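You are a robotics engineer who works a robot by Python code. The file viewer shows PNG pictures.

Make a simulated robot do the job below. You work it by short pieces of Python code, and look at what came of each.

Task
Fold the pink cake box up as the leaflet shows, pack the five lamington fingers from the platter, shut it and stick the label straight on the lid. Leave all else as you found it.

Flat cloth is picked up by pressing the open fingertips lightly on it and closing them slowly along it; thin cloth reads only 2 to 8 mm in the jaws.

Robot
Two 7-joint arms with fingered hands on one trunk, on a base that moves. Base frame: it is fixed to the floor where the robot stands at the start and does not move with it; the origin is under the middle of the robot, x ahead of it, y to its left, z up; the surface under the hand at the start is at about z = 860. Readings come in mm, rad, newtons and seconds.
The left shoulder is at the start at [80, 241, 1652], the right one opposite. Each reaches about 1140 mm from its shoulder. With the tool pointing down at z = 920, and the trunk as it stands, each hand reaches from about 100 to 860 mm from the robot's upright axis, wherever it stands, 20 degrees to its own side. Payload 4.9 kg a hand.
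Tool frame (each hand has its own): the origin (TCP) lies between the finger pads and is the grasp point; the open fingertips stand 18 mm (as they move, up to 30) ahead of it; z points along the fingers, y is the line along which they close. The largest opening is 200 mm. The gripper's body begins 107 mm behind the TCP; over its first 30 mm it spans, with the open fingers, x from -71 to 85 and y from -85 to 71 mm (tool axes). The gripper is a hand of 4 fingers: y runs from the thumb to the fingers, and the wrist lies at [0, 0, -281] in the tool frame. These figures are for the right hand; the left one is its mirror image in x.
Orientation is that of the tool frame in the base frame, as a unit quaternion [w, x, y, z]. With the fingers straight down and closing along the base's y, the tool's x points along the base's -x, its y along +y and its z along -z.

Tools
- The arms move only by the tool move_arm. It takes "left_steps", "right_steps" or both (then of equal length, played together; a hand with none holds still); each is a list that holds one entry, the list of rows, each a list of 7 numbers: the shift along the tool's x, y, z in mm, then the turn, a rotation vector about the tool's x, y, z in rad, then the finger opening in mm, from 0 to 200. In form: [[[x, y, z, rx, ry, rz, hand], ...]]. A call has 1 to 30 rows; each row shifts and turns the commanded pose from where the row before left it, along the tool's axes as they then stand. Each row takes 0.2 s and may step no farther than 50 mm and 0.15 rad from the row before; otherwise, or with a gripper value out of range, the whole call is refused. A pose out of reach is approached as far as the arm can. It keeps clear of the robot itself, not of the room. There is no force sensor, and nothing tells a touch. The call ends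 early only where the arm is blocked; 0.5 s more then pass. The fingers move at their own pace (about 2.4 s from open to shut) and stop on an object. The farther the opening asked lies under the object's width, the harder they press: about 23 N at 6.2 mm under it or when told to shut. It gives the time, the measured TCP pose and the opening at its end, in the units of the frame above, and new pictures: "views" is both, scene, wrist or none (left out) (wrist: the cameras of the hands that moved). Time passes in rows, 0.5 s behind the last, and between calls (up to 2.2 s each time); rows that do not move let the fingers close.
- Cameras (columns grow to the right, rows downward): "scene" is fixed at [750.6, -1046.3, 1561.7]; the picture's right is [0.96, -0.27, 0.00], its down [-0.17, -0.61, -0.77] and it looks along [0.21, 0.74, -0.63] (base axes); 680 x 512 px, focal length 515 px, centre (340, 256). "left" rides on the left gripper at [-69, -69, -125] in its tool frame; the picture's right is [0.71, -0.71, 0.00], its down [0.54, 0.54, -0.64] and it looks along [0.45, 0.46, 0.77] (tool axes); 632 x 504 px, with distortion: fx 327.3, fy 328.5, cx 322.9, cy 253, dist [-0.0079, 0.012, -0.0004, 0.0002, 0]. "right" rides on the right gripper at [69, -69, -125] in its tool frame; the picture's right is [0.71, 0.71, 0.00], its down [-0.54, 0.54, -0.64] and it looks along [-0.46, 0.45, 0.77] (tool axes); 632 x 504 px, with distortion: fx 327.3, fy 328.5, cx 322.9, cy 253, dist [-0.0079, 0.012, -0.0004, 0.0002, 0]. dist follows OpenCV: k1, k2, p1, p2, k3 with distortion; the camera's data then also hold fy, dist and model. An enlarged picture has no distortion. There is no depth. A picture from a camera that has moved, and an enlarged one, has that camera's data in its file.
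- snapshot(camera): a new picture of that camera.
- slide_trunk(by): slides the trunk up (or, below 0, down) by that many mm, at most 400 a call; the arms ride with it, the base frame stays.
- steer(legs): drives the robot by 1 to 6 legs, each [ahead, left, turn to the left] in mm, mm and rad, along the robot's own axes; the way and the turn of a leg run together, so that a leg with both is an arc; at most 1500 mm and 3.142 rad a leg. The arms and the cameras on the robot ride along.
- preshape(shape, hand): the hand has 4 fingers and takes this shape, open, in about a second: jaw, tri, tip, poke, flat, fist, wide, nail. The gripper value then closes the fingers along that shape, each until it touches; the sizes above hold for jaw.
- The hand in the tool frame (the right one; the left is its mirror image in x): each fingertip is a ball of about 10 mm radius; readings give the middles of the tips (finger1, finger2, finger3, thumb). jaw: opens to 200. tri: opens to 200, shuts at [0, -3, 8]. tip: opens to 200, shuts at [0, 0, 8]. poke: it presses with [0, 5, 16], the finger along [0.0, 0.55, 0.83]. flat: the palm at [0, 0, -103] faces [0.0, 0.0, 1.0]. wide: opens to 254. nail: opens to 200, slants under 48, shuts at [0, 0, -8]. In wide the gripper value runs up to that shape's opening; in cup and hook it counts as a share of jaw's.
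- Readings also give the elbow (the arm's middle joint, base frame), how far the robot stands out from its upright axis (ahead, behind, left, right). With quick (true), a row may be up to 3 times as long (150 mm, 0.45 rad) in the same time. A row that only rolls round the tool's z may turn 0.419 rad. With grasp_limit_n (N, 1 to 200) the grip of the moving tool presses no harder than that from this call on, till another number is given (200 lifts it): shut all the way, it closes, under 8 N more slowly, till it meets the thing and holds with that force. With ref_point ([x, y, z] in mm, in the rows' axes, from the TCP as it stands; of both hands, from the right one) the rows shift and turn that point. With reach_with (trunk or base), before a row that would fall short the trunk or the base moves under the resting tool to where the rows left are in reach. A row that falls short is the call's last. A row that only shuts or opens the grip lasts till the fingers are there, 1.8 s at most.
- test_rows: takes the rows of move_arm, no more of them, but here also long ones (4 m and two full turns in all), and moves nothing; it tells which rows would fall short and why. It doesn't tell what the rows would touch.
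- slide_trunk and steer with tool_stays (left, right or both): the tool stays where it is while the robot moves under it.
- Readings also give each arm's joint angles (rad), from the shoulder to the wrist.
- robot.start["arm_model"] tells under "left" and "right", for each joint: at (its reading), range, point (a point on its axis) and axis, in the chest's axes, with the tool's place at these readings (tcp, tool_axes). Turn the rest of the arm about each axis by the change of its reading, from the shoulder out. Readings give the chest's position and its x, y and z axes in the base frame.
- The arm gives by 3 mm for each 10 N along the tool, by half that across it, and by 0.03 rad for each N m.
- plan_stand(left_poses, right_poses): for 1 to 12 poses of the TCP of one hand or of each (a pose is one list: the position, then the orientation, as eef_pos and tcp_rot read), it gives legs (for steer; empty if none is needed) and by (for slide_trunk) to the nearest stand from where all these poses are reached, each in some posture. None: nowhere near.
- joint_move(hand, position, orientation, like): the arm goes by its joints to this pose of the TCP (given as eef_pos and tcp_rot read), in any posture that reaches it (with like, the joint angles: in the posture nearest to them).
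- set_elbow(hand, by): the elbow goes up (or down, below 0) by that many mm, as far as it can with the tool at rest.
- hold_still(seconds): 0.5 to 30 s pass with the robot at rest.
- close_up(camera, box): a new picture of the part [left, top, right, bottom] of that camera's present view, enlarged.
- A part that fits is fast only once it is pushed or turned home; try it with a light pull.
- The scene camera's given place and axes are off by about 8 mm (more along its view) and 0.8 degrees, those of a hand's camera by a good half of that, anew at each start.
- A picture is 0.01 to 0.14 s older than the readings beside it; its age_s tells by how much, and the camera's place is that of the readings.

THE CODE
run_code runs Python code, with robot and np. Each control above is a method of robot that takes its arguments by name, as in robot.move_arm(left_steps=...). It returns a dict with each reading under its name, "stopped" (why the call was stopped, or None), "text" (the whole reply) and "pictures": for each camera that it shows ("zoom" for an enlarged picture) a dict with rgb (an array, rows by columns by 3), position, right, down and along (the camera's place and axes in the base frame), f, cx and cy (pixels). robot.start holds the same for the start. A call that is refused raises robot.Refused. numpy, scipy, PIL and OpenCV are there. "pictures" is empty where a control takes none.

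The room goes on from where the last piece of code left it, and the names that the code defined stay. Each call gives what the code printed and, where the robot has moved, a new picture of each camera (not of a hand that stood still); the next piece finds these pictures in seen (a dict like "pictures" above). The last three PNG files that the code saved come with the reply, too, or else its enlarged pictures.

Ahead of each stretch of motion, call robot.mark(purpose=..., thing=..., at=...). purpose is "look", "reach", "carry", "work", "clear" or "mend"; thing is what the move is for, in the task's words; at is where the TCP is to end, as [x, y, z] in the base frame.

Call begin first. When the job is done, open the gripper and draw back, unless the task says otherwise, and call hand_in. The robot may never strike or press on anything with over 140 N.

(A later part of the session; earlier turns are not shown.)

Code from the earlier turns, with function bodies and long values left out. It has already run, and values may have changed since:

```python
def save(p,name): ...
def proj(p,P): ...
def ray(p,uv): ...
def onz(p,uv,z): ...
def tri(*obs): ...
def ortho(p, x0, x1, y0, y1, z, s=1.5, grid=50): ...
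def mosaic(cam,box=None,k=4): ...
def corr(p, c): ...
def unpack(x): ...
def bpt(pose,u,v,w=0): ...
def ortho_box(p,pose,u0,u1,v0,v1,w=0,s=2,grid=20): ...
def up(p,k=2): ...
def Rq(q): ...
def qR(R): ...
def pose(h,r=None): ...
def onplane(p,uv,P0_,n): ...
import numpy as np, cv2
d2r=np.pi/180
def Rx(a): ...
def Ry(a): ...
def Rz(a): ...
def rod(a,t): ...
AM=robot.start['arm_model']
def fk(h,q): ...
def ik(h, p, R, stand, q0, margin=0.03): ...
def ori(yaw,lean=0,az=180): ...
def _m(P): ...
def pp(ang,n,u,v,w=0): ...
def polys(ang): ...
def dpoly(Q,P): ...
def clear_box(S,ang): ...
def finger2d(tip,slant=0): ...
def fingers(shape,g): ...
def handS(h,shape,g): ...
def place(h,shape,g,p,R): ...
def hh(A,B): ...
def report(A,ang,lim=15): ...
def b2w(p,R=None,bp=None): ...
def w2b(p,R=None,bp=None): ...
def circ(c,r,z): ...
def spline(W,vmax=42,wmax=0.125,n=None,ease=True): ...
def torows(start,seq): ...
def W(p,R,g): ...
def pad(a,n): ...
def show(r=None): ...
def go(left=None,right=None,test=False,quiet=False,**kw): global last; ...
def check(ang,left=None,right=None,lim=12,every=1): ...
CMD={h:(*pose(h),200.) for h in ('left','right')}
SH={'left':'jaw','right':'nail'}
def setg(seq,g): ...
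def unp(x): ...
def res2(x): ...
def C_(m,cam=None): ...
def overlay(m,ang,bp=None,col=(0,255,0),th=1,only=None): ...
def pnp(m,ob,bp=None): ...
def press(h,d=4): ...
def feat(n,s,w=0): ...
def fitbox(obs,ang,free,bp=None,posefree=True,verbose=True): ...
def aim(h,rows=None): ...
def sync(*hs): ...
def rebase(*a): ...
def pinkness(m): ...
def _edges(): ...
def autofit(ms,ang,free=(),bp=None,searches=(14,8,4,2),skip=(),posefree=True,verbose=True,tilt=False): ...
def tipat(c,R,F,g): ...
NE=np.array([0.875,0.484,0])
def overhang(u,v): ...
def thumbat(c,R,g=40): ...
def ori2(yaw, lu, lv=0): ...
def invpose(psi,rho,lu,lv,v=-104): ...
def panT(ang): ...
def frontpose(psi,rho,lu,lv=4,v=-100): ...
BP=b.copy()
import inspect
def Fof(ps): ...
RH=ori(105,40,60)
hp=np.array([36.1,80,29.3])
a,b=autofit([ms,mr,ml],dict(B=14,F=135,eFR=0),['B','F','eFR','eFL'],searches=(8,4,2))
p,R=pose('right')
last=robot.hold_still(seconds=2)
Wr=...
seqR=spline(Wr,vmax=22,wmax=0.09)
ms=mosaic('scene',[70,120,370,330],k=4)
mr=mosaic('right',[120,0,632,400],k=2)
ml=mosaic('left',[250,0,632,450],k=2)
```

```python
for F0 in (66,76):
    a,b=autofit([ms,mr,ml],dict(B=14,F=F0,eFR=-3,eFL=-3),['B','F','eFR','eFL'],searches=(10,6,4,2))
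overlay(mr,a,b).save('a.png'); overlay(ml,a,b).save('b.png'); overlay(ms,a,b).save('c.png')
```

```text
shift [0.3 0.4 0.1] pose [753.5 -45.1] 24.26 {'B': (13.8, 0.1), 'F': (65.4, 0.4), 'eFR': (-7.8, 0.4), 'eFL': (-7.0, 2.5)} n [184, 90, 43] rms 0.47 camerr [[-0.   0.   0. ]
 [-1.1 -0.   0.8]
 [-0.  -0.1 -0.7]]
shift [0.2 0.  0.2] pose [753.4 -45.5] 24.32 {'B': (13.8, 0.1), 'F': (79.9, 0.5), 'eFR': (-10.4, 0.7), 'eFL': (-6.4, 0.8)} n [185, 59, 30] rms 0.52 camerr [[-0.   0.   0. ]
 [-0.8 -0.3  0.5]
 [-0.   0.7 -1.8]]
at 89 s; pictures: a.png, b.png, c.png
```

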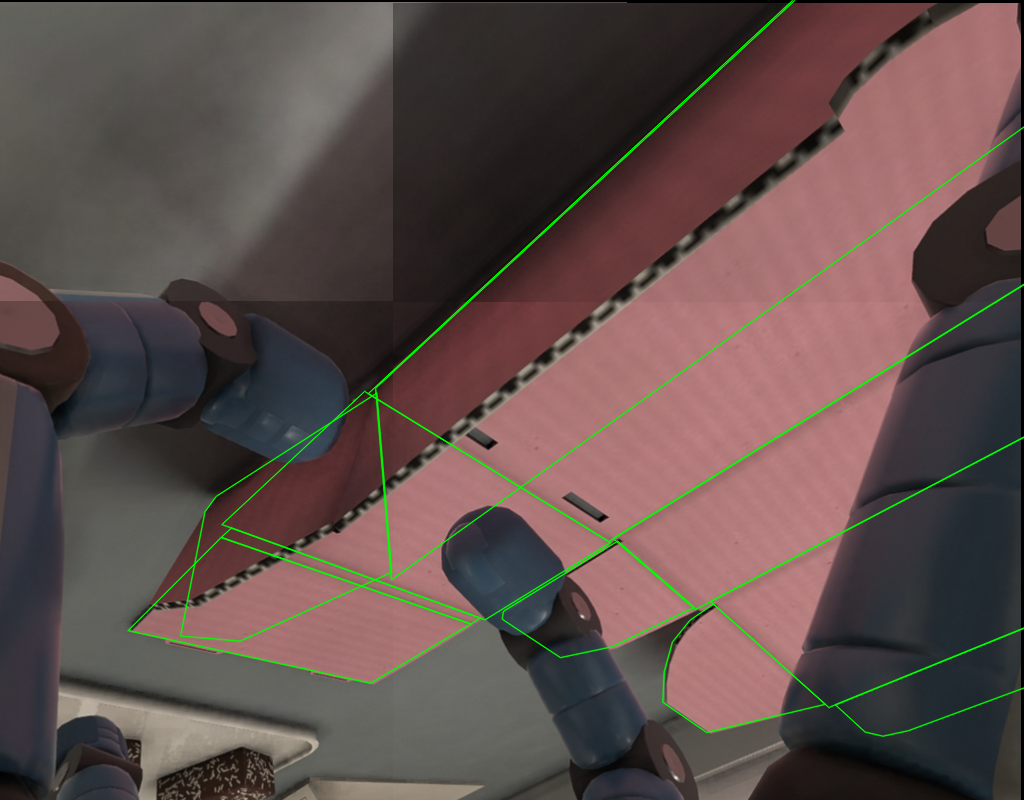

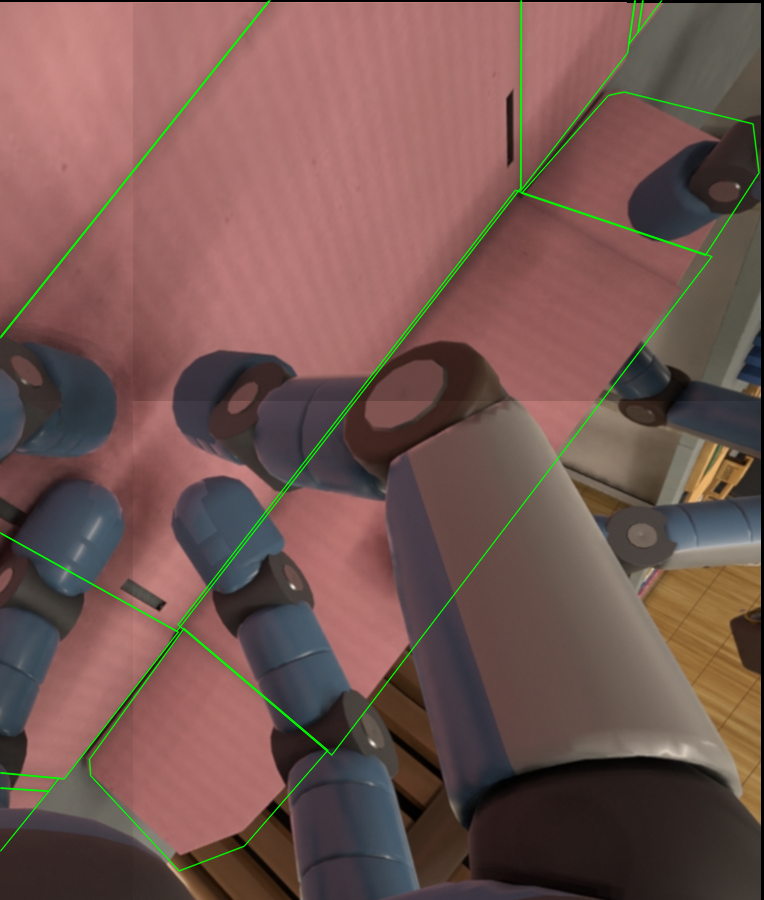

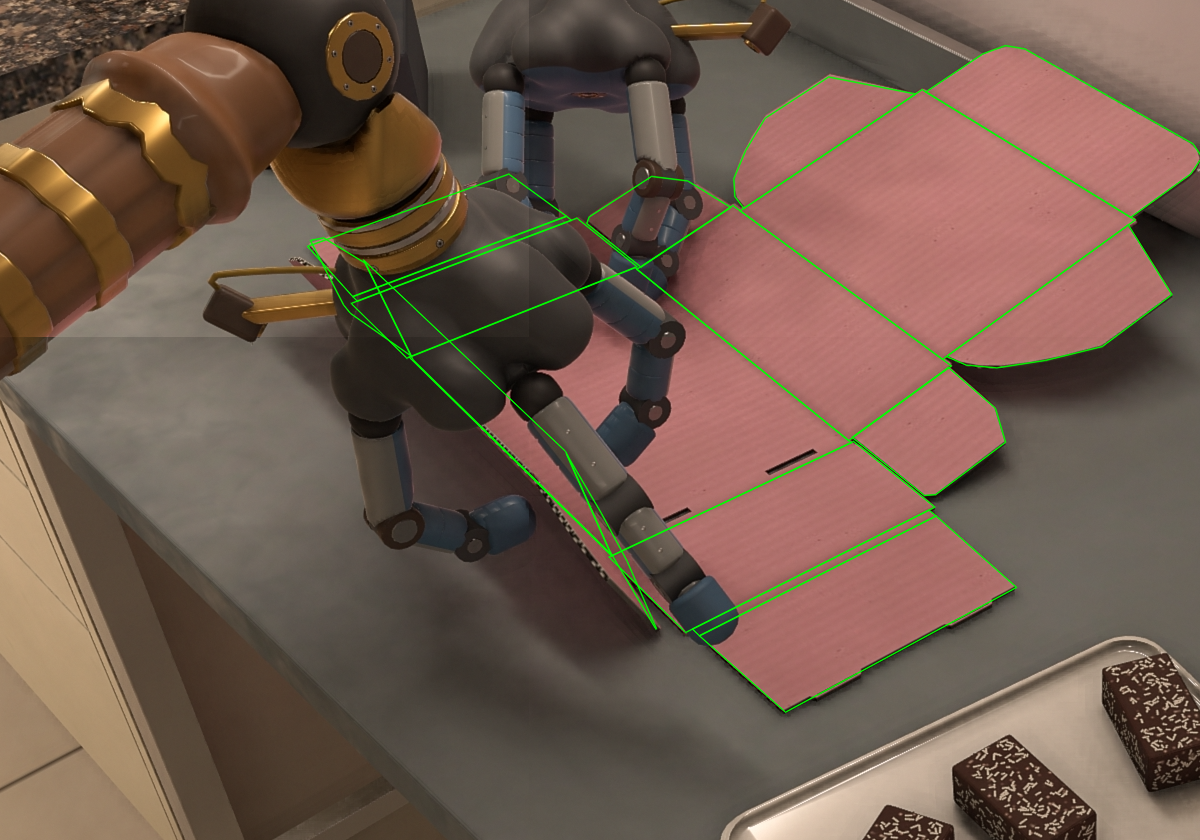

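```python
a,b=autofit([ms,mr,ml],dict(B=14,F=65,eFR=-7,eFL=-7),['B','F','eFR','eFL'],searches=(6,4,2))
BP[:]=b; ANG=a
print(last['text'])
print({h:AM[h]['range'] for h in AM})
full=mosaic('scene',None,k=2); save(full,'a.png')
m2=mosaic('scene',[200,70,480,260],k=4); save(m2,'b.png')
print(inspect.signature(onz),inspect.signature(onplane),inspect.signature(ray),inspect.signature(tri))
```

```text
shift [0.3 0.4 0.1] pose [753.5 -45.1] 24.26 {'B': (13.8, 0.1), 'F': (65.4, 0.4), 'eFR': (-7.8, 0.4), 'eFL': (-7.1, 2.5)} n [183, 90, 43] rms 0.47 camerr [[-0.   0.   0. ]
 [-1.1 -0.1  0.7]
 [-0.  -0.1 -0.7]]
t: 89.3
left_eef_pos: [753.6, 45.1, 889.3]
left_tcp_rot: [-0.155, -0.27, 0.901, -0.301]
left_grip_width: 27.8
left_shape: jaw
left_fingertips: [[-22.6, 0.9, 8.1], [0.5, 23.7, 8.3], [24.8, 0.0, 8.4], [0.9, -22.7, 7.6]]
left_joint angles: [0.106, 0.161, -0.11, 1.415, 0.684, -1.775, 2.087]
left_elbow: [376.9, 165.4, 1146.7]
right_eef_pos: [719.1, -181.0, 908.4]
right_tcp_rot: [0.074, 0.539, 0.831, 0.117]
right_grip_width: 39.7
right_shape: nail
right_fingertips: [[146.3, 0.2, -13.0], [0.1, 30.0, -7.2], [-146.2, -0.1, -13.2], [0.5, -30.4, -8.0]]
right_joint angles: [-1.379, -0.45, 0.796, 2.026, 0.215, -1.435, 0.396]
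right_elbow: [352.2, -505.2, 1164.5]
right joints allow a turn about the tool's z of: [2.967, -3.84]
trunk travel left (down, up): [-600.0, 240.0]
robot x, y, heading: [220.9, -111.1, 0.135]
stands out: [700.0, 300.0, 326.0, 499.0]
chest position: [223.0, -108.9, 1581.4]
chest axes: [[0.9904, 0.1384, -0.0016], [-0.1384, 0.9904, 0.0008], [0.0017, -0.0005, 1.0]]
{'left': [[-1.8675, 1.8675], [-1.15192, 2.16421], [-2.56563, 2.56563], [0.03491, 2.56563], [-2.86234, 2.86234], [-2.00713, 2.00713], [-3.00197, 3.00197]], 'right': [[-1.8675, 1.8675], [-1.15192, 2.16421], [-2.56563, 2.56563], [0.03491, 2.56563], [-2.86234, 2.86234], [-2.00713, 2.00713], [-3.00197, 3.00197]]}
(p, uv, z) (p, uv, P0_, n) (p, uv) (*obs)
at 89 s; pictures: a.png, b.png
```

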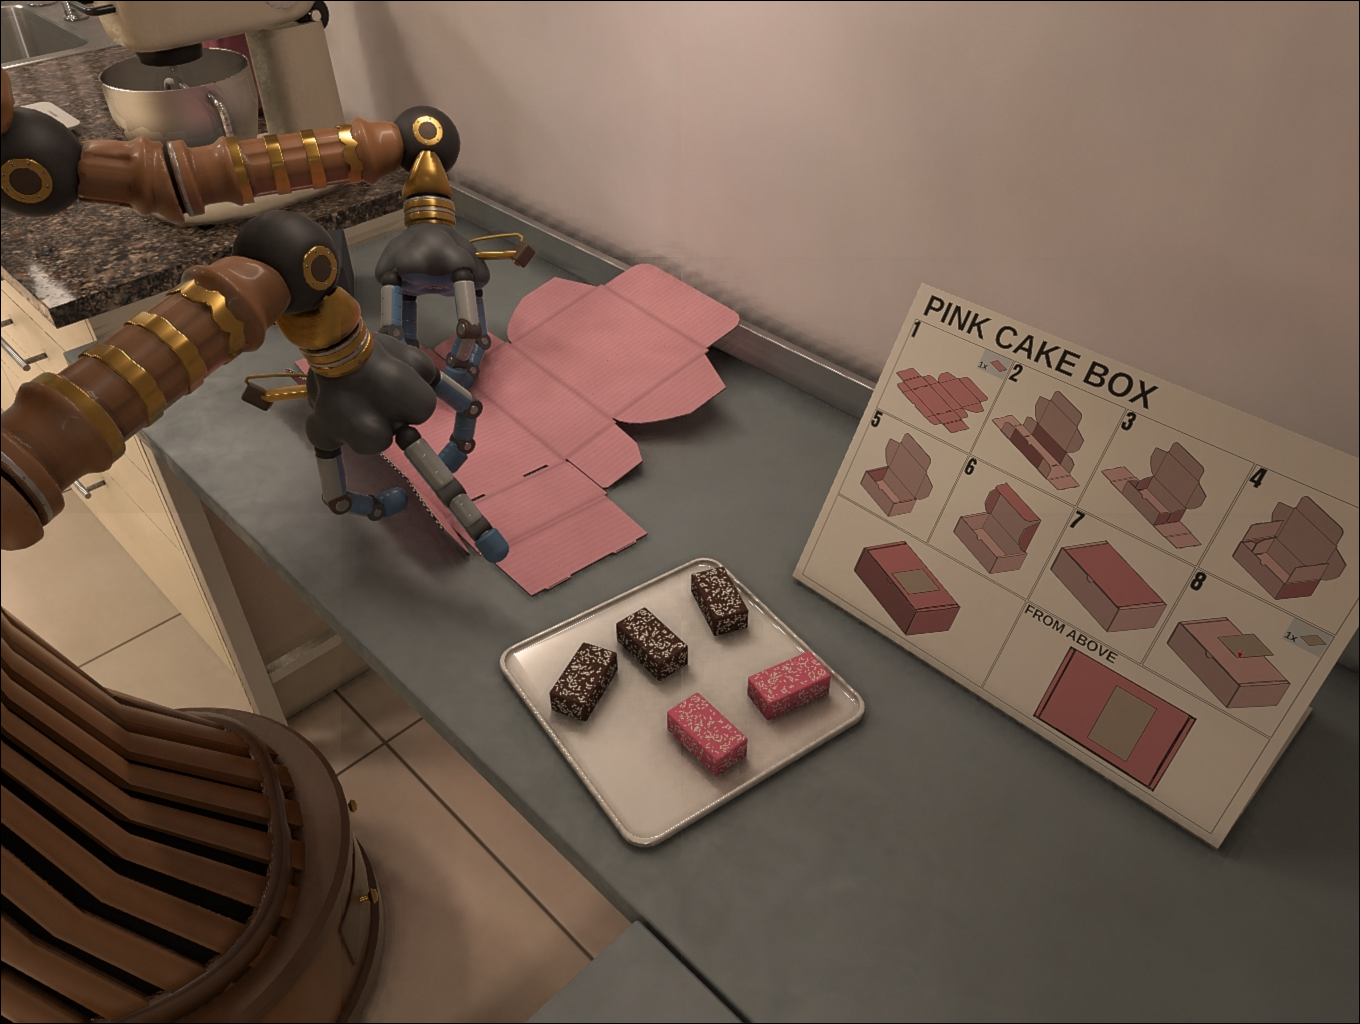

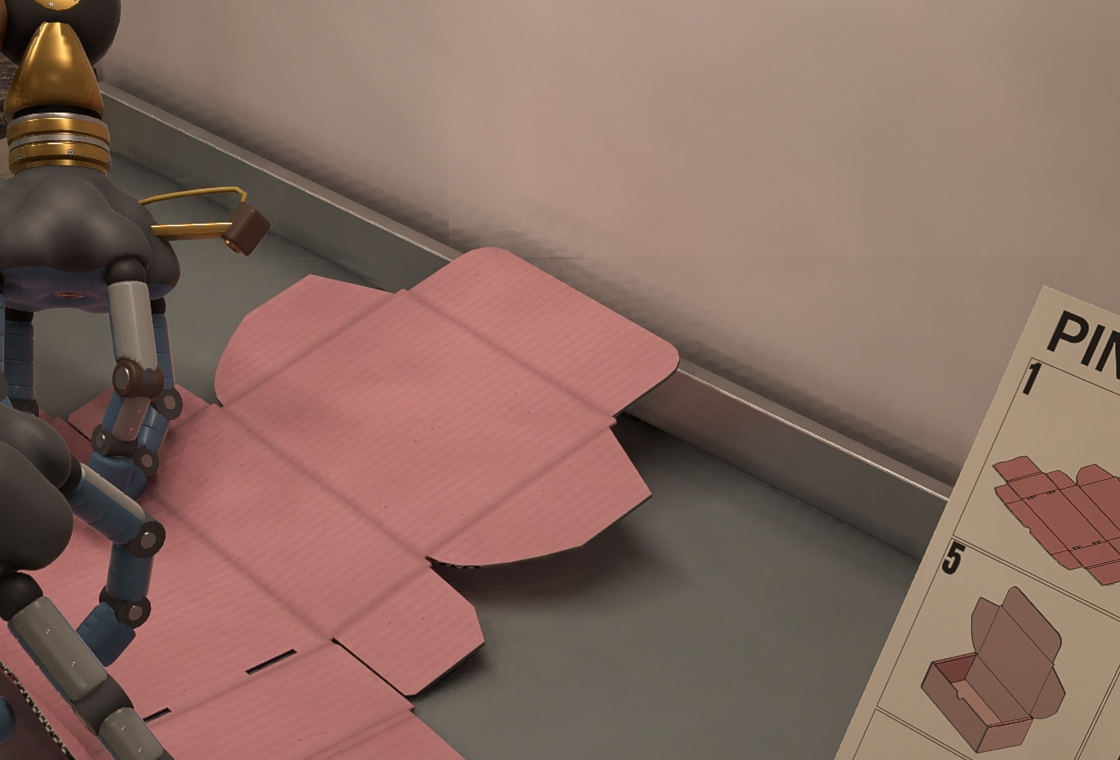

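```python
c=C_(m2); TE=np.array([-NE[1],NE[0],0]) if len(NE)==3 else None
print(NE,TE)
foot=[onz(c,uv,860) for uv in [(115,152),(290,250),(380,292),(645,424),(780,492),(915,557)]]
for p in foot: print(np.round(p),p@NE,p@TE)
n0=np.mean([p@NE for p in foot])
for uv in [(105,88),(290,182),(450,261),(690,374),(820,437),(945,498)]:
    p=onplane(c,uv,NE*n0,NE); print('top',np.round(p))
cf=C_(full)
for uv in [(637,921),(520,1022),(750,1022),(620,910),(150,435),(400,680),(1218,849),(793,577)]:
    p=onz(cf,uv,860); print(uv,np.round(p),round(p@NE),round(p@TE))
for uv in [(57,326),(400,210)]:
    for z in (880,900,920):
        p=onz(cf,uv,z); print('granite',uv,np.round(p),round(p@NE),round(p@TE))
print('robot',np.array([220.9,-111.1,0])@NE,np.array([220.9,-111.1,0])@TE,'box',np.r_[BP[:2],0]@NE,np.r_[BP[:2],0]@TE)
print(robot.start['text'] if 'text' in robot.start else '')
```

```text
[0.9 0.5 0. ] [-0.5  0.9  0. ]
[825. 567. 860.] 995.9860897557002 96.84833936711075
[931. 360. 860.] 988.6623995111504 -135.1995385211102
[981. 279. 860.] 993.4916507572678 -231.24746884447578
[1110.   57.  860.] 998.5691160869234 -487.7371102894726
[1166.  -42.  860.] 1000.1647713241045 -601.3199915248304
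[1219. -129.  860.] 1004.0652631002853 -702.9911607326478
top [824. 569. 912.]
top [936. 367. 910.]
top [1020.  216.  909.]
top [1127.   22.  913.]
top [1177.  -69.  914.]
top [1222. -150.  914.]
(637, 921) [ 820. -668.  860.] 394 -981
(520, 1022) [ 729. -716.  860.] 291 -979
(750, 1022) [ 876. -757.  860.] 400 -1086
(620, 910) [ 810. -657.  860.] 391 -967
(150, 435) [417.  60. 860.] 394 -150
(400, 680) [ 672. -394.  860.] 397 -670
(1218, 849) [1258. -730.  860.] 747 -1248
(793, 577) [1051. -363.  860.] 744 -827
granite (57, 326) [283. 320. 880.] 402 143
granite (57, 326) [296. 280. 900.] 395 101
granite (57, 326) [310. 240. 920.] 388 60
granite (400, 210) [738. 568. 880.] 920 140
granite (400, 210) [738. 520. 900.] 898 98
granite (400, 210) [739. 473. 920.] 875 56
robot 139.5151 -204.1281 box 637.4759302815169 -404.17930235657354
t: 0.0
left_eef_pos: [646.6, 200.1, 1087.8]
left_tcp_rot: [-0.001, 0.0, 1.0, 0.0]
left_grip_width: 199.6
left_shape: jaw
left_fingertips: [[-109.8, -0.1, 7.8], [0.2, 110.5, 7.9], [110.0, -0.1, 8.0], [-0.7, -109.7, 8.8]]
left_joint angles: [-0.094, 0.297, 0.031, 1.702, -0.01, -1.995, 1.632]
left_elbow: [249.6, 224.0, 1235.1]
right_eef_pos: [673.5, -366.3, 1086.2]
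right_tcp_rot: [-0.001, 0.0, 1.0, 0.0]
right_grip_width: 199.8
right_shape: jaw
right_fingertips: [[109.3, -0.1, 8.2], [0.4, 109.3, 7.9], [-109.2, 0.4, 7.9], [0.9, -110.6, 8.1]]
right_joint angles: [0.154, 0.379, 0.075, 1.581, -0.03, -1.957, -1.803]
right_elbow: [283.7, -275.7, 1251.6]
trunk travel left (down, up): [-670.0, 170.0]
robot x, y, heading: [1.7, 0.4, -0.002]
stands out: [794.0, 300.0, 325.0, 487.0]
chest position: [7.9, -0.4, 1651.0]
chest axes: [[1.0, 0.0, -0.0042], [0.0, 1.0, 0.0005], [0.0042, -0.0005, 1.0]]
at 89 s; pictures: none, as the robot has not moved
```

```python
BP0=BP.copy()
def bpat(n,t,yaw=29): p=NE*n+TE*t; return np.array([p[0],p[1],yaw*d2r,BP[3]])
BP1=bpat(920,-420)
def roll(R,a): return R@Rz(a)
def forkR(B,r=160,lam=55,v=-140):
    R=ori(-45+B,lam,-90); return np.array([76.5+r*np.cos(B*d2r),v,r*np.sin(B*d2r)]),R
P={'right':[(BP0,)+forkR(14),(BP0,)+forkR(75,lam=62),(BP0,)+forkR(136,lam=65),
   (BP0,np.array([110,-175,45.]),ori(45,55,-90)),(BP0,np.array([-110,-175,45.]),ori(45,55,-90)),(BP0,np.array([-50,-255,30.]),ori(45,50,-90)),(BP0,np.array([-50,-80,115.]),ori(45,50,-90)),
   (BP0,np.array([-10,-50,22.]),ori(45,10,-90)),(BP0,np.array([-95,-40,40.]),ori2(45,25,10)),(BP1,np.array([-76,-40,40.]),ori2(45,0,25)),
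   (BP1,np.array([-10,-115,95.]),ori(45,60,-90)),(BP1,np.array([-10,-115,45.]),ori(45,0,-90)),(BP0,np.array([0,-430,30.]),ori(0)),(BP0,np.array([0,-430,150.]),ori(0))],
 'left':[(BP0,np.array([-20,195,29.]),ori(135,45,90)),(BP0,np.array([-10,50,22.]),ori(135,10,90)),(BP0,np.array([-10,50,22.]),ori(45,10,90)),(BP0,np.array([-95,40,40.]),ori2(45,25,-10)),
   (BP0,np.array([110,175,45.]),ori(-45,55,90)),(BP0,np.array([-110,175,45.]),ori(-45,55,90)),(BP0,np.array([-50,255,30.]),ori(-45,50,90)),(BP0,np.array([-10,130,100.]),ori(-45,70,90)),
   (BP1,np.array([-10,130,100.]),ori(-45,70,90)),(BP1,np.array([-10,105,85.]),ori(-45,35,90)),(BP1,np.array([-10,115,45.]),ori(-45,0,90))]}
def standat(n,t,hd,z): p=NE*n+TE*t; return (p[0],p[1],hd,z)
def survey(st):
    print('stand',np.round(st))
    for h in P:
        q=np.array(last[h+'_joint angles']); rg=np.array(AM[h]['range']); out=[]
        for bp,p,R in P[h]:
            Pw,Q=b2w(p,R,bp); q,e,el=ik(h,Pw,Q,st,q); m=np.minimum(q-rg[:,0],rg[:,1]-q); out.append('%.0f/j%d:%.2f'%(e,m.argmin()+1,m.min()))
        print(' ',h,out)
survey((220.9,-111.1,7.7,1583))
for z in (1583,1500,1430):
    survey(standat(140,-400,29,z))
```

```text
stand [ 221. -111.    8. 1583.]
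  right ['59/j4:0.16', '35/j4:0.03', '89/j4:0.03', '1/j4:0.03', '104/j4:0.03', '59/j4:0.03', '151/j4:0.03', '163/j4:0.03', '303/j4:0.03', '0/j6:0.56', '83/j4:0.16', '14/j4:0.16', '0/j6:0.47', '0/j6:0.23']
  left ['0/j6:0.41', '0/j7:0.03', '0/j6:0.38', '0/j4:0.58', '0/j1:0.27', '0/j2:0.39', '0/j2:0.36', '0/j2:0.60', '61/j1:0.03', '92/j1:0.03', '154/j1:0.03']
stand [ 316. -282.   29. 1583.]
  right ['0/j6:0.31', '0/j6:0.06', '0/j6:0.30', '0/j6:0.20', '0/j6:0.31', '0/j6:0.15', '0/j6:0.36', '0/j6:0.35', '0/j4:0.48', '0/j6:0.45', '0/j6:0.41', '0/j6:0.46', '0/j6:0.25', '0/j6:0.03']
  left ['0/j6:0.16', '0/j6:0.32', '0/j6:0.32', '0/j4:0.47', '0/j6:0.22', '0/j6:0.08', '0/j6:0.03', '0/j6:0.09', '10/j4:0.16', '0/j6:0.46', '0/j6:0.48']
stand [ 316. -282.   29. 1500.]
  right ['0/j6:0.13', '0/j6:0.03', '0/j6:0.15', '0/j6:0.11', '0/j6:0.16', '0/j6:0.03', '0/j6:0.24', '0/j6:0.15', '0/j4:0.28', '0/j6:0.26', '0/j6:0.20', '0/j6:0.25', '0/j6:0.04', '0/j6:0.03']
  left ['0/j6:0.03', '0/j6:0.13', '0/j6:0.13', '0/j4:0.28', '37/j1:0.03', '0/j2:0.39', '0/j2:0.35', '0/j1:0.28', '136/j1:0.03', '158/j1:0.03', '191/j1:0.03']
stand [ 316. -282.   29. 1430.]
  right ['0/j6:0.03', '0/j6:0.03', '0/j6:0.03', '0/j6:0.04', '0/j6:0.03', '0/j6:0.03', '0/j6:0.20', '7/j6:0.03', '0/j4:0.14', '0/j6:0.07', '0/j6:0.03', '0/j6:0.11', '0/j6:0.03', '0/j6:0.03']
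  left ['0/j6:0.16', '18/j6:0.03', '18/j1:0.03', '0/j4:0.14', '33/j1:0.03', '0/j2:0.33', '0/j2:0.28', '0/j1:0.28', '132/j1:0.03', '165/j1:0.03', '203/j1:0.03']
at 89 s; pictures: none, as the robot has not moved
```

```python
def lowtips(h,g,R):
    S0,N0=place(h,'jaw',g,np.zeros(3),R); tips=[i for i,x in enumerate(N0) if x.startswith('tip')]
    zmin=S0[tips,2].min(); low=S0[[i for i in tips if S0[i,2]<zmin+2],:2].mean(0); return S0,N0,np.r_[low,zmin]
for g in (40,70):
  for lean in (30,40,48):
    for u,v in ((-20,175),(-20,188),(-35,188),(-20,212),(-35,212)):
        R=ori(45,lean,90); S0,N0,lo=lowtips('left',g,R); p=np.array([u,v,12.3])-lo; S=S0.copy(); S[:,:3]+=p; o={}
        for B in (60,90,110,125,138):
            for k,(d,i) in clear_box(S,dict(ANG,B=B)).items():
                if k in('flL','lid','eBL','eFL','F','tuck') and d<o.get(k,(15,))[0]: o[k]=(d,N0[i],B)
        print(g,lean,(u,v),np.round(p,1),o)
```

```text
40 30 (-20, 175) [-20.  160.6  29.8] {'flL': (-13.7, 'f4_0', 138), 'eBL': (10.4, 'f1_2', 138)}
40 30 (-20, 188) [-20.  173.6  29.8] {'flL': (-7.4, 'f4_0', 138), 'eBL': (10.9, 'f1_2', 138)}
40 30 (-35, 188) [-35.  173.6  29.8] {'flL': (-10.3, 'f1_0', 125)}
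40 30 (-20, 212) [-20.  197.6  29.8] {'flL': (9.7, 'f4_0', 138)}
40 30 (-35, 212) [-35.  197.6  29.8] {'flL': (10.0, 'f1_0', 125)}
40 40 (-20, 175) [-20.  163.9  32.1] {'flL': (-5.8, 'f4_0', 138), 'eBL': (9.9, 'f1_2', 138)}
40 40 (-20, 188) [-20.  176.9  32.1] {'flL': (2.7, 'f4_0', 138), 'eBL': (10.5, 'f1_2', 138)}
40 40 (-35, 188) [-35.  176.9  32.1] {'flL': (0.4, 'f1_1', 125)}
40 40 (-20, 212) [-20.  200.9  32.1] {}
40 40 (-35, 212) [-35.  200.9  32.1] {}
40 48 (-20, 175) [-20.  166.8  33.4] {'flL': (2.7, 'f4_0', 138), 'eBL': (10.3, 'f1_2', 138)}
40 48 (-20, 188) [-20.  179.8  33.4] {'eBL': (11.2, 'f1_2', 138), 'flL': (10.8, 'f4_1', 138)}
40 48 (-35, 188) [-35.  179.8  33.4] {'flL': (9.3, 'f1_1', 125)}
40 48 (-20, 212) [-20.  203.8  33.4] {}
40 48 (-35, 212) [-35.  203.8  33.4] {}
70 30 (-20, 175) [-20.  151.4  35.1] {'lid': (4.8, 'tip1', 138), 'tuck': (13.0, 'cam', 110), 'flL': (-13.1, 'f1_0', 110), 'eBL': (-1.2, 'f1_2', 138)}
70 30 (-20, 188) [-20.  164.4  35.1] {'flL': (-10.7, 'f4_0', 138), 'eBL': (-0.4, 'f1_2', 138)}
70 30 (-35, 188) [-35.  164.4  35.1] {'eFL': (11.4, 'tip3', 60), 'flL': (-10.2, 'f1_1', 125), 'eBL': (14.1, 'f1_2', 138)}
70 30 (-20, 212) [-20.  188.4  35.1] {'flL': (-2.0, 'f4_0', 138), 'eBL': (0.6, 'tip1', 138)}
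70 30 (-35, 212) [-35.  188.4  35.1] {'flL': (-2.2, 'f1_1', 125)}
70 40 (-20, 175) [-20.  155.8  38.9] {'flL': (-13.6, 'f1_1', 125), 'eBL': (0.4, 'tip1', 138), 'lid': (8.3, 'tip1', 138)}
70 40 (-20, 188) [-20.  168.8  38.9] {'flL': (-7.6, 'f1_1', 110), 'eBL': (1.2, 'tip1', 138)}
70 40 (-35, 188) [-35.  168.8  38.9] {'eFL': (11.4, 'tip3', 60), 'flL': (-13.1, 'f1_1', 125)}
70 40 (-20, 212) [-20.  192.8  38.9] {'flL': (7.0, 'f4_1', 138), 'eBL': (2.7, 'tip1', 138)}
70 40 (-35, 212) [-35.  192.8  38.9] {'flL': (7.3, 'f1_1', 125)}
70 48 (-20, 175) [-20.  159.7  41.3] {'flL': (-9.5, 'tip1', 138), 'eBL': (4.9, 'tip1', 138), 'lid': (14.3, 'tip1', 138)}
70 48 (-20, 188) [-20.  172.7  41.3] {'flL': (-3.5, 'tip1', 138), 'eBL': (5.7, 'tip1', 138)}
70 48 (-35, 188) [-35.  172.7  41.3] {'eFL': (11.4, 'tip3', 60), 'flL': (-7.2, 'f1_2', 138)}
70 48 (-20, 212) [-20.  196.7  41.3] {'eBL': (8.2, 'tip1', 138), 'flL': (14.9, 'tip1', 138)}
70 48 (-35, 212) [-35.  196.7  41.3] {'flL': (9.4, 'tip1', 138)}
at 89 s; pictures: none, as the robot has not moved
```

```python
ST1=standat(140,-380,29,1583)
def cur_stand(): x,y,h=last['robot x, y, heading']; return (x,y,h/d2r)
def pre(ps,new,old=None):
    old=old or cur_stand(); D=Rz(old[2]-new[2]); return (D@(ps[0]-[new[0],new[1],0])+[old[0],old[1],0],D@ps[1],ps[2])
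pR,RR=w2b(CMD['right'][0],CMD['right'][1]); pL,RL=w2b(CMD['left'][0],CMD['left'][1])
Rend=pre(W([150,-235,175],ori(-25,35,-90),40),ST1); Lend=pre(W([-25,190,105],ori(60,38,90),40),ST1)
print(w2b(Rend[0]),w2b(Lend[0]))
seqR=spline([CMD['right'],W(pR+[-20,0,45],RR,40),W([-70,-140,150],ori2(-5,8,12),40),Rend],vmax=45)
seqL=spline([CMD['left'],W(pL+[0,0,35],RL,28),Lend],vmax=45,n=len(seqR))
check(ANG,seqL,seqR,lim=8); go(seqL,seqR,test=True)
o=cur_stand(); d=Rz(-o[2])@np.array([ST1[0]-o[0],ST1[1]-o[1],0]); th=(ST1[2]-o[2])*d2r
# leg whose way and turn run together: undo the arc
M=np.array([[np.sin(th),np.cos(th)-1],[1-np.cos(th),np.sin(th)]])/th; leg=np.linalg.solve(M,d[:2]); print(ST1,d,leg,th)
```

```text
[  11.8 -279.9  175. ] [  2.9 179.7 105. ]
0 hh (98.8, 'tip3', 'tip1') L {} R {'F': (-1.5, 'tip1')}
12 hh (358.4, 'cam', 'tip1') L {} R {}
every row is in reach
left fingertips at the last pose, as now bent (base frame): [[703.0, 108.0, 967.0], [692.0, 132.0, 947.0], [661.0, 123.0, 953.0], [671.0, 99.0, 973.0]]
right fingertips at the last pose, as now bent (base frame): [[935.0, -193.0, 1124.0], [907.0, -309.0, 1035.0], [823.0, -415.0, 972.0], [851.0, -292.0, 1051.0]]
(np.float64(306.41999999999996), np.float64(-264.74), 29, 1583) [  64.1 -163.8    0. ] [  32.9 -173.8] 0.37114548307835554
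at 89 s; pictures: scene
```

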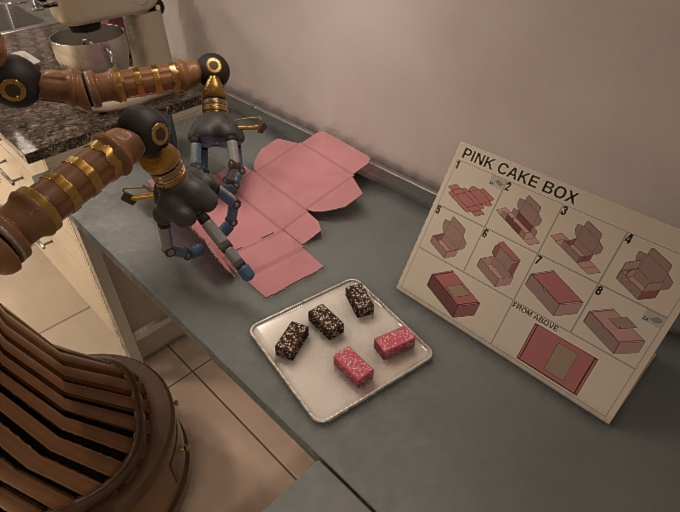

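```python
A_=onz(cf,(793,577),860); B_=onz(cf,(1218,849),860); e_=(B_-A_)/np.linalg.norm(B_-A_)
T_=onplane(cf,(922,283),A_,e_); print(A_,B_,T_,w2b(A_),w2b(T_),np.linalg.norm(T_-A_))
LEAF=(A_,B_-A_,T_-A_)
def env(Sw):
    """world spheres -> clearances"""
    o={}; P_=Sw[:,:3]; r=Sw[:,3]; n=P_@NE; t=P_@TE; z=P_[:,2]
    A,a,b=LEAF; q=P_-A; s=np.clip(q@a/(a@a),0,1); u=np.clip(q@b/(b@b),0,1); o['leaflet']=np.linalg.norm(q-s[:,None]*a-u[:,None]*b,axis=1)-r
    def boxd(lo,hi): Q=np.c_[n,t,z]; return np.linalg.norm(np.maximum(np.maximum(np.array(lo)-Q,Q-np.array(hi)),0),axis=1)-r
    o['splash']=boxd([996,-2000,800],[1100,100,912]); o['wall']=1008-n-r
    o['granite']=boxd([380,95,800],[1100,2000,905])
    o['platter']=boxd([480,-950,800],[715,-700,897])
    Q=P_; o['disp']=np.linalg.norm(np.maximum(np.maximum(np.array([490,285,800])-Q,Q-np.array([655,402,948])),0),axis=1)-r
    return o
STC=None
def armS(h,P,Q,st,q0):
    q,e,el=ik(h,P,Q,st,q0); wr=P+Q@[0,0,-281]
    return np.array([np.r_[wr+(el-wr)*t,46 if t<.9 else 65] for t in np.linspace(.15,1,7)]),q,e
def check2(ang,left=None,right=None,lim=8,elim=30,st=None,ignore=(),bps=None):
    n=max(len(left or []),len(right or [])); Q={'left':pad(left or [CMD['left']],n),'right':pad(right or [CMD['right']],n)}
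    st=st or cur_stand()+(last['chest position'][2],); q={h:np.array(last[h+'_joint angles']) for h in Q}
    for i in range(n):
        a=ang[min(i,len(ang)-1)] if isinstance(ang,list) else ang; bp=BP if bps is None else bps[min(i,len(bps)-1)]; out=[]; AL={}
        for h,s in (('left',left),('right',right)):
            p,R,g=Q[h][i]; S,N=place(h,SH[h],g,p,R); Sa,q[h],e=armS(h,p,R,st,q[h]); S=np.vstack([S,Sa]); N=N+['arm']*len(Sa); AL[h]=(S,N)
            if not s: continue
            Sb=S.copy(); Sb[:,:3]=np.array([w2b(x,bp=bp) for x in S[:,:3]])
            o={k:v for k,v in report((Sb,N),a,lim).items() if (h[0]+':'+k) not in ignore}
            o.update({k:(round(float(d.min())),N[int(d.argmin())]) for k,d in env(S).items() if d.min()<elim})
            if e>2: o['ik']=round(e)
            if o: out.append(h[0].upper()+' '+' '.join('%s:%s/%s'%(k,*v) if k!='ik' else 'ik:%s'%v for k,v in o.items()))
        x=hh(AL['left'],AL['right'])
        if x[0]<25: out.append('hh %s'%(x,))
        if out: print(i,' | '.join(out))
    print('rows',n)
for az,lam,r,v in ((-90,55,160,-140),(-105,55,160,-140),(-115,55,155,-140),(-125,55,150,-140),(-90,45,160,-140)):
    ps=W([76.5+r*np.cos(.24),v,38],ori(az+45+14,lam,az),50); print(az,lam); check2(ANG,right=[ps],st=ST1,elim=80,lim=3)
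```

```text
[1051.4 -363.3  860. ] [1258. -730.  860.] [1181.7 -289.9 1122. ] [ 140.9 -412.4   -1.9] [ 289.9 -399.   260.1] 301.6695203866855
-90 55
0 R table:-64.9/tip3 leaflet:-20/body splash:61/f2_1 wall:61/tip1 platter:76/f3_2
rows 1
-105 55
0 R table:-64.9/tip3 leaflet:25/body wall:50/tip1 platter:66/palm
rows 1
-115 55
0 R flR:1.3/tip2 table:-64.9/tip3 leaflet:65/body wall:50/tip1 platter:53/palm
rows 1
-125 55
0 R eBR:-5.5/f3_1 flR:-1.1/tip2 table:-64.9/tip3 wall:54/tip1 platter:51/palm
rows 1
-90 45
0 R flR:1.8/tip2 table:-49.2/tip3 leaflet:16/body splash:61/f2_1 wall:59/tip1 platter:65/tip3
rows 1
at 89 s; pictures: none, as the robot has not moved
```

```python
Rend=pre(W([150,-215,165],ori(-40,35,-112),40),ST1)
seqR=spline([CMD['right'],W(pR+[-20,0,45],RR,40),W([-70,-140,150],ori2(-8,10,12),40),Rend],vmax=45)
seqL=spline([CMD['left'],W(pL+[0,0,35],RL,28),Lend],vmax=45,n=len(seqR))
check2(ANG,seqL,seqR)
robot.mark(purpose='reach',thing='lid and back wall of the cake box',at=[float(x) for x in b2w([150,-215,165])])
go(seqL,seqR,quiet=True)
last=robot.preshape(shape='jaw',hand='right'); SH['right']='jaw'; CMD['right']=CMD['right'][:2]+(200,)
old=cur_stand()
last=robot.steer(legs=[[float(leg[0]),float(leg[1]),float(th)]]); print(last['stopped']); new=cur_stand(); print(new)
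for h in CMD: CMD[h]=pre(CMD[h],old,new)
sync(); show()
```

```text
0 R F:-0.9/tip1
rows 14
TEXT ["left joints allow a turn about the tool's z of: [3.84, -1.92]", "right joints allow a turn about the tool's z of: [2.094, -4.189]"]
None
(309.5, -260.8, 30.08028424436822)
left sync by [ 1.5 -2.  -0.6]
right sync by [-0.9 -5.7  0.9]
left box [-23.4 197.4 104.5] err [ 1.1 -0.9  0.1] rot [ 0.1 -0.  -0.5] g 38.3 q [0.25, -0.047, -0.031, 1.852, 0.681, -1.939, 0.948]
   tips [[-29.3, -0.6, 8.0], [-0.1, 29.5, 7.5], [28.7, 0.1, 8.7], [0.2, -29.0, 8.0]]
right box [ 155.4 -206.4  165.3] err [ 0.9 -0.7 -0.5] rot [ 0.   0.2 -0.3] g 199.7 q [-1.714, -0.4, 1.756, 1.819, 0.93, -1.527, 0.922]
   tips [[110.1, 0.5, 7.7], [-0.1, 109.8, 7.9], [-109.8, -0.4, 8.5], [0.4, -109.3, 7.8]]
t 96.0 stopped None base [309.5, -260.8, 0.525] chest [312.1, -258.5, 1582.0]
at 96 s; pictures: scene, right, left
```

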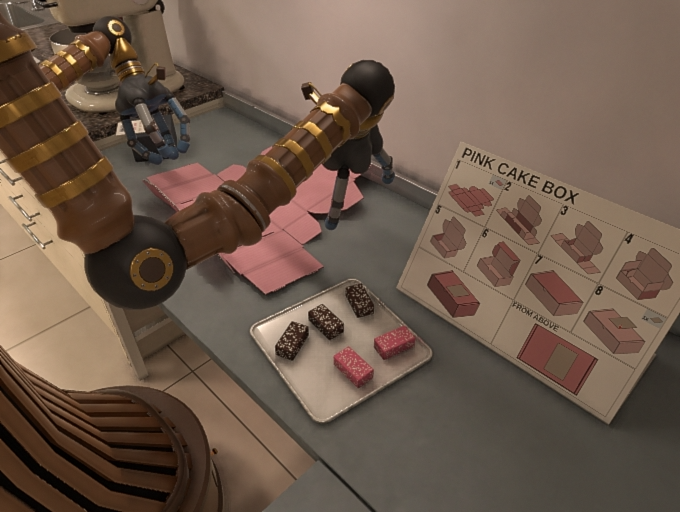

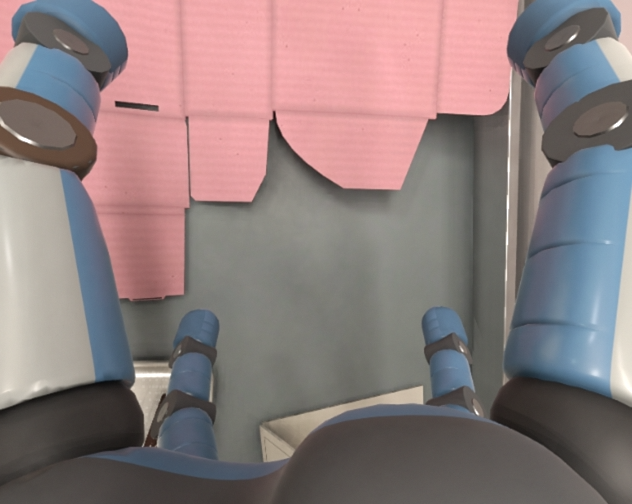

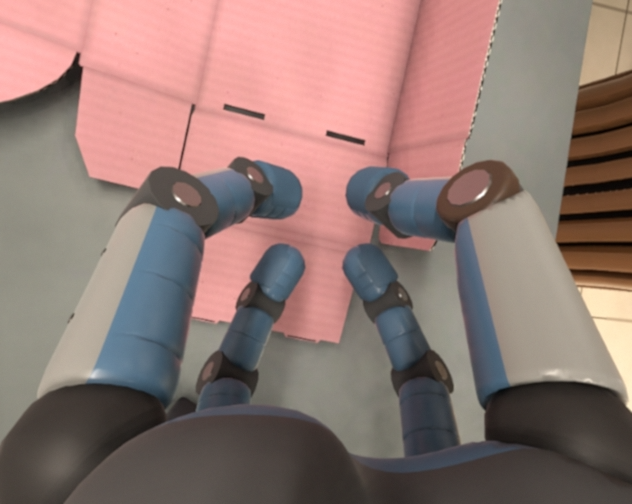

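```python
ms=mosaic('scene',[70,120,380,330],k=4); mr=mosaic('right',[60,0,560,420],k=3); ml=mosaic('left',[0,0,560,380],k=3)
a,b=autofit([ms,mr,ml],ANG,['B','F','eFL'],searches=(8,4,2))
overlay(mr,a,b).save('a.png'); overlay(ml,a,b).save('b.png')
import inspect
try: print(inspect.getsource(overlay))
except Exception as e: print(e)
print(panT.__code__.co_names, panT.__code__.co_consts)
```

```text
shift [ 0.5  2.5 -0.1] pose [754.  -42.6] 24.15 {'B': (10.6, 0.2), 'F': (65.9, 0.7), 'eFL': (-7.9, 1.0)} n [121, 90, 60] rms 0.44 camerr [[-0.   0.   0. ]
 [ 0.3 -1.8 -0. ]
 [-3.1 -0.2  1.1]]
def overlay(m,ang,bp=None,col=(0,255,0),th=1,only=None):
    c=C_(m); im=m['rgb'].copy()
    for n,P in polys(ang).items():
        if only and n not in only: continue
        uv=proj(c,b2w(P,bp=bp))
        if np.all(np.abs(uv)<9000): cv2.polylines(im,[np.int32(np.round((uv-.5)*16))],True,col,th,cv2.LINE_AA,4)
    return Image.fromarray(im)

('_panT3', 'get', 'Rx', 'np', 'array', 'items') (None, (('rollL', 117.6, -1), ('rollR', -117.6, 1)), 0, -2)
at 96 s; pictures: a.png, b.png
```

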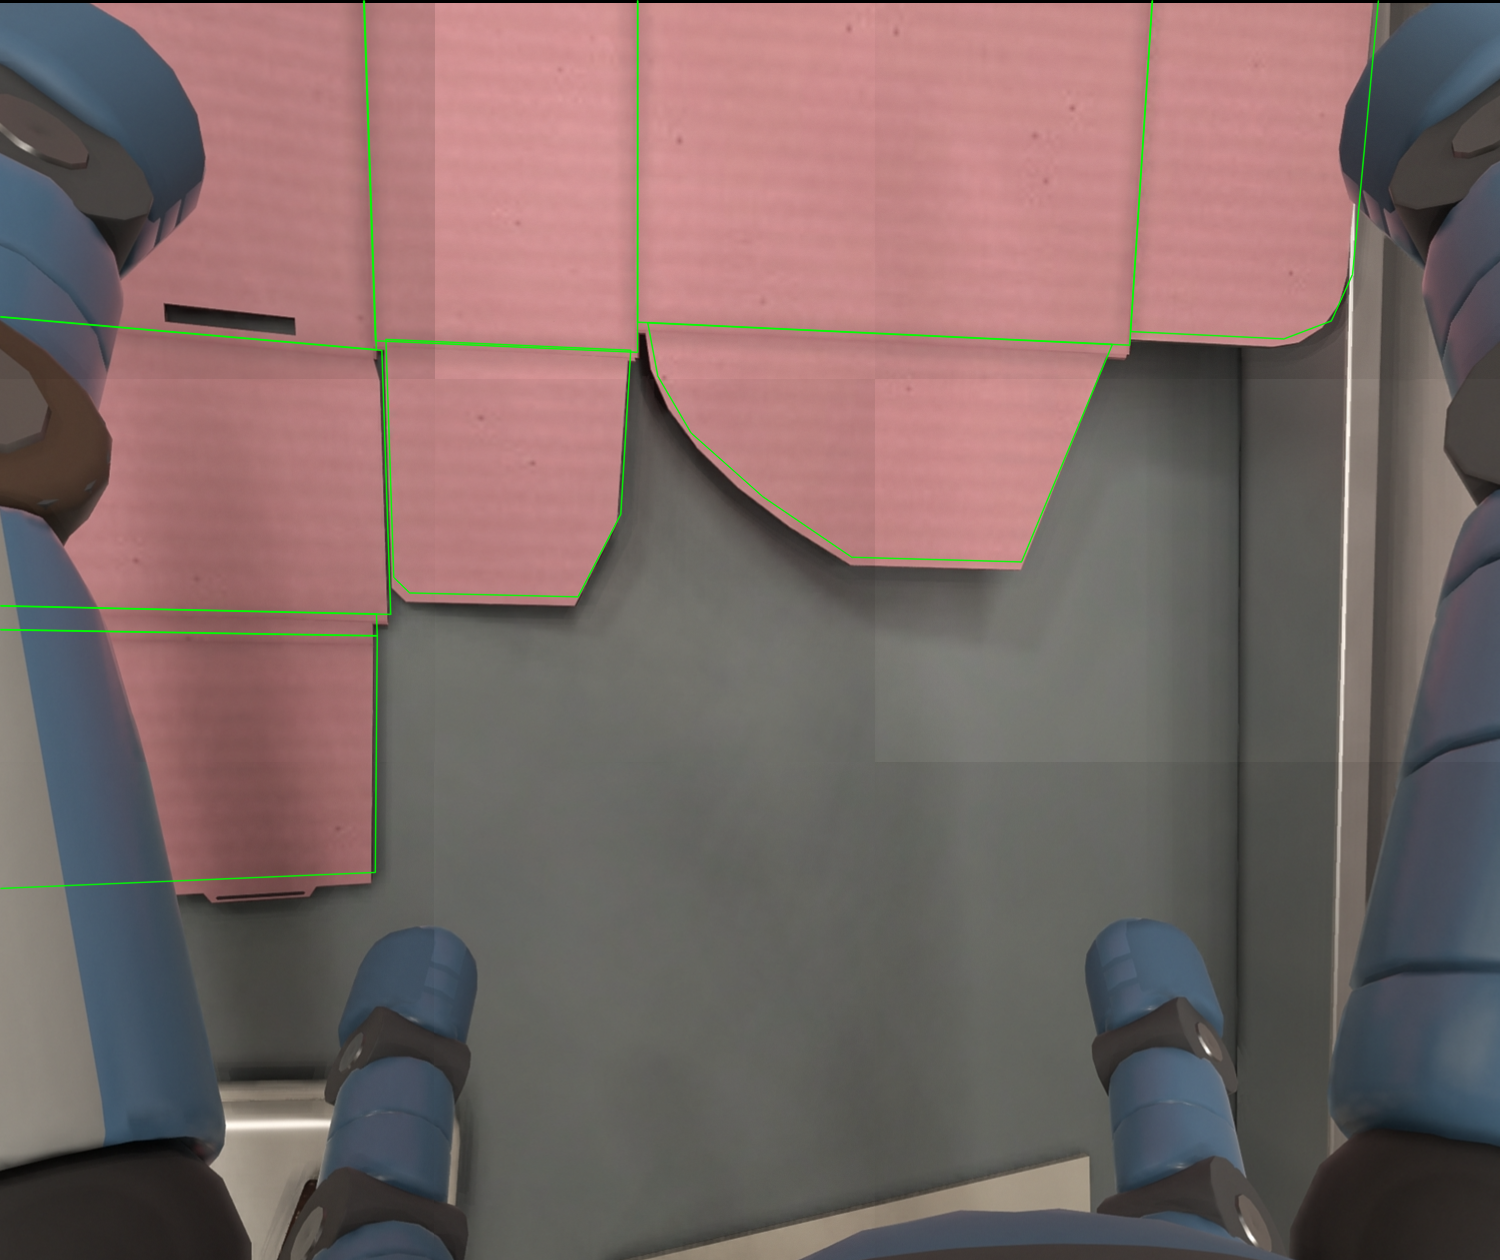

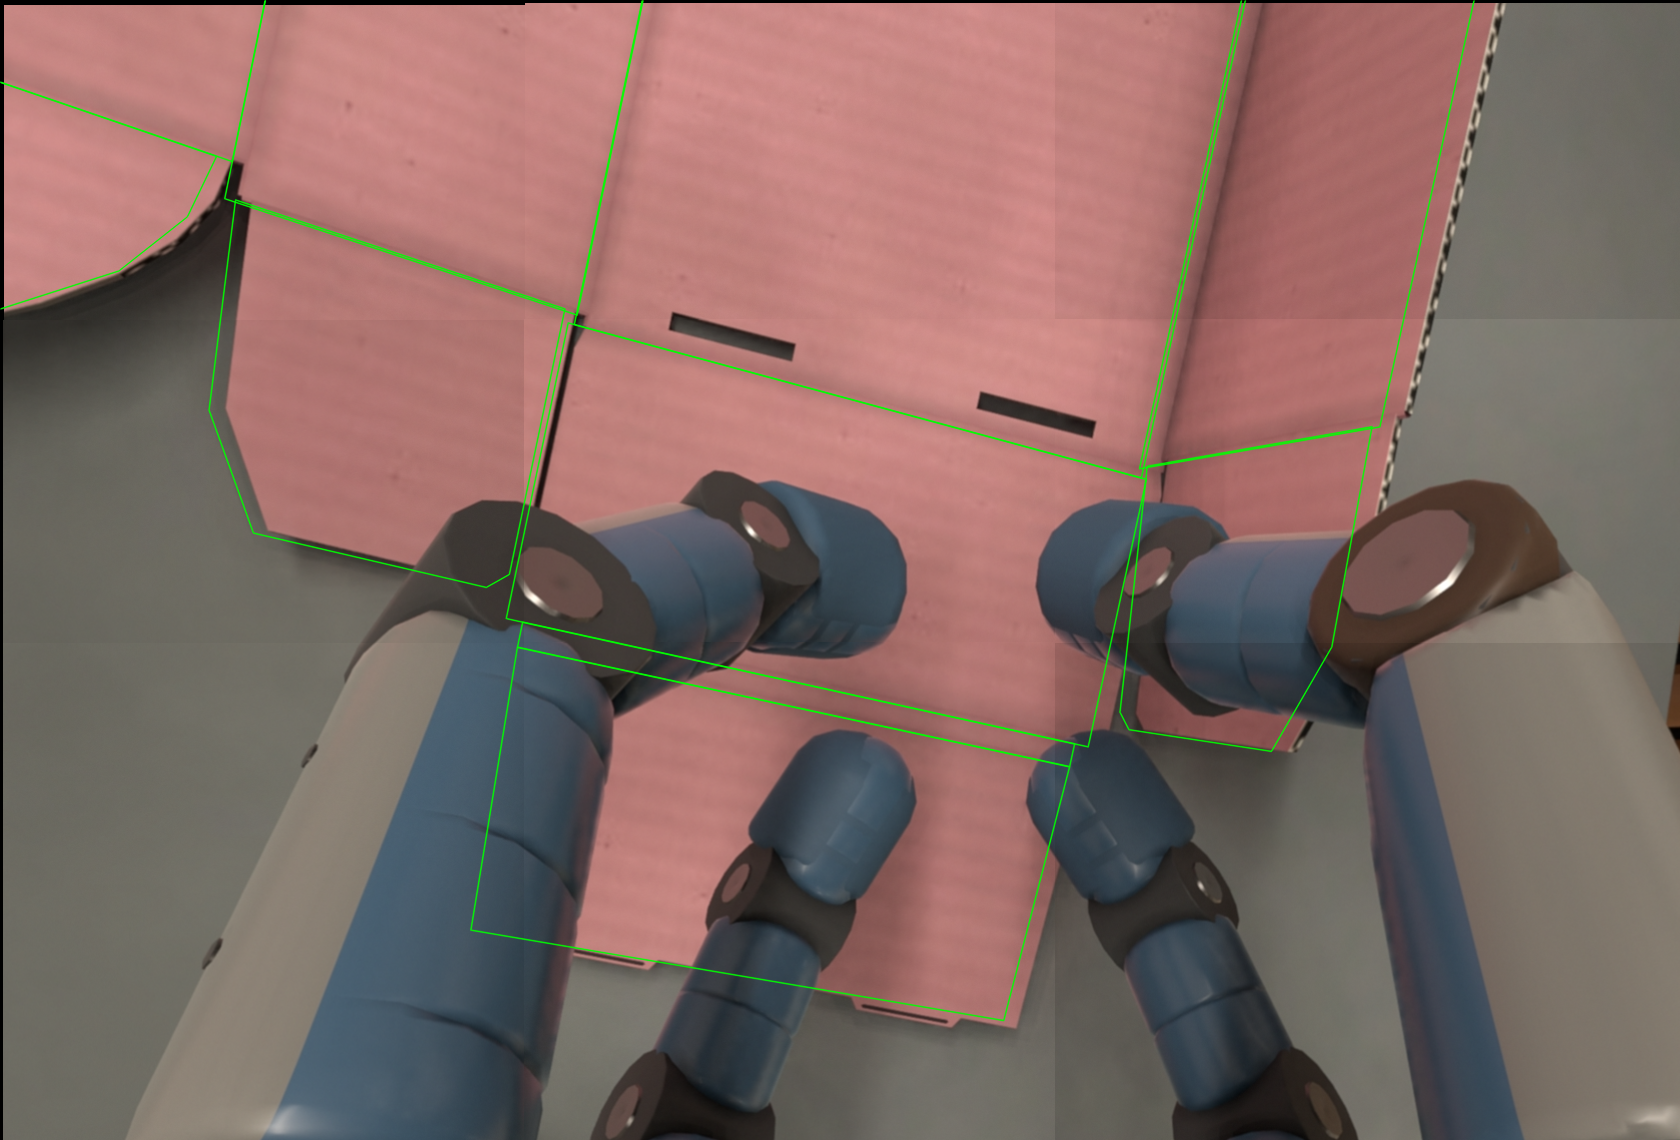

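```python
a,b=autofit([ms,mr,ml],dict(ANG,inv=3),['B','F','inv'],searches=(8,4,2))
print(pp(a,'lid',300,0),pp(a,'base',-76,0))
c=C_(mr)
for uv in [(1241,350),(1240,700),(1238,1050)]:
    p=onz(c,uv,860); print('foot',p,p@NE,p@TE)
n1=onz(c,(1240,700),860)@NE
for uv in [(1350,350),(1342,700),(1334,1050)]:
    p=onplane(c,uv,NE*n1,NE); print('top',p)
for uv in [(1382,350),(1372,700),(1366,900)]:
    p=onz(c,uv,911); print('rear top',p@NE)
p=onz(c,(1089,1157),860); print(p, 'leaflet foot?', w2b(p))
overlay(mr,a,b).resize((1000,840)).save('a.png'); overlay(ml,a,b).resize((1120,760)).save('b.png')
```

```text
shift [ 0.4  2.  -0.2] pose [753.9 -43.1] 24.1 {'B': (13.5, 0.3), 'F': (65.3, 0.4), 'inv': (2.8, 0.2)} n [186, 90, 59] rms 0.42 camerr [[-0.   0.   0. ]
 [-0.1 -1.4 -0.3]
 [-1.8 -0.2 -0.6]]
[295.9   0.   41.5] [-75.8   0.    7.4]
foot [1130.5   26.9  860. ] 1002.1477488062117 -523.6449479597402
foot [1194.4  -85.4  860. ] 1003.7634457830783 -652.8353982448259
foot [1265.7 -211.6  860. ] 1005.090334876078 -797.7962950877469
top [1137.6   17.1  908.4]
top [1192.4  -82.   909.4]
top [1253.4 -192.3  910.5]
rear top 1013.6808782927893
rear top 1014.557104492618
rear top 1014.9802967039873
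[1220.6 -274.   860. ] leaflet foot? [ 331.9 -400.5   -1.9]
at 96 s; pictures: a.png, b.png
```

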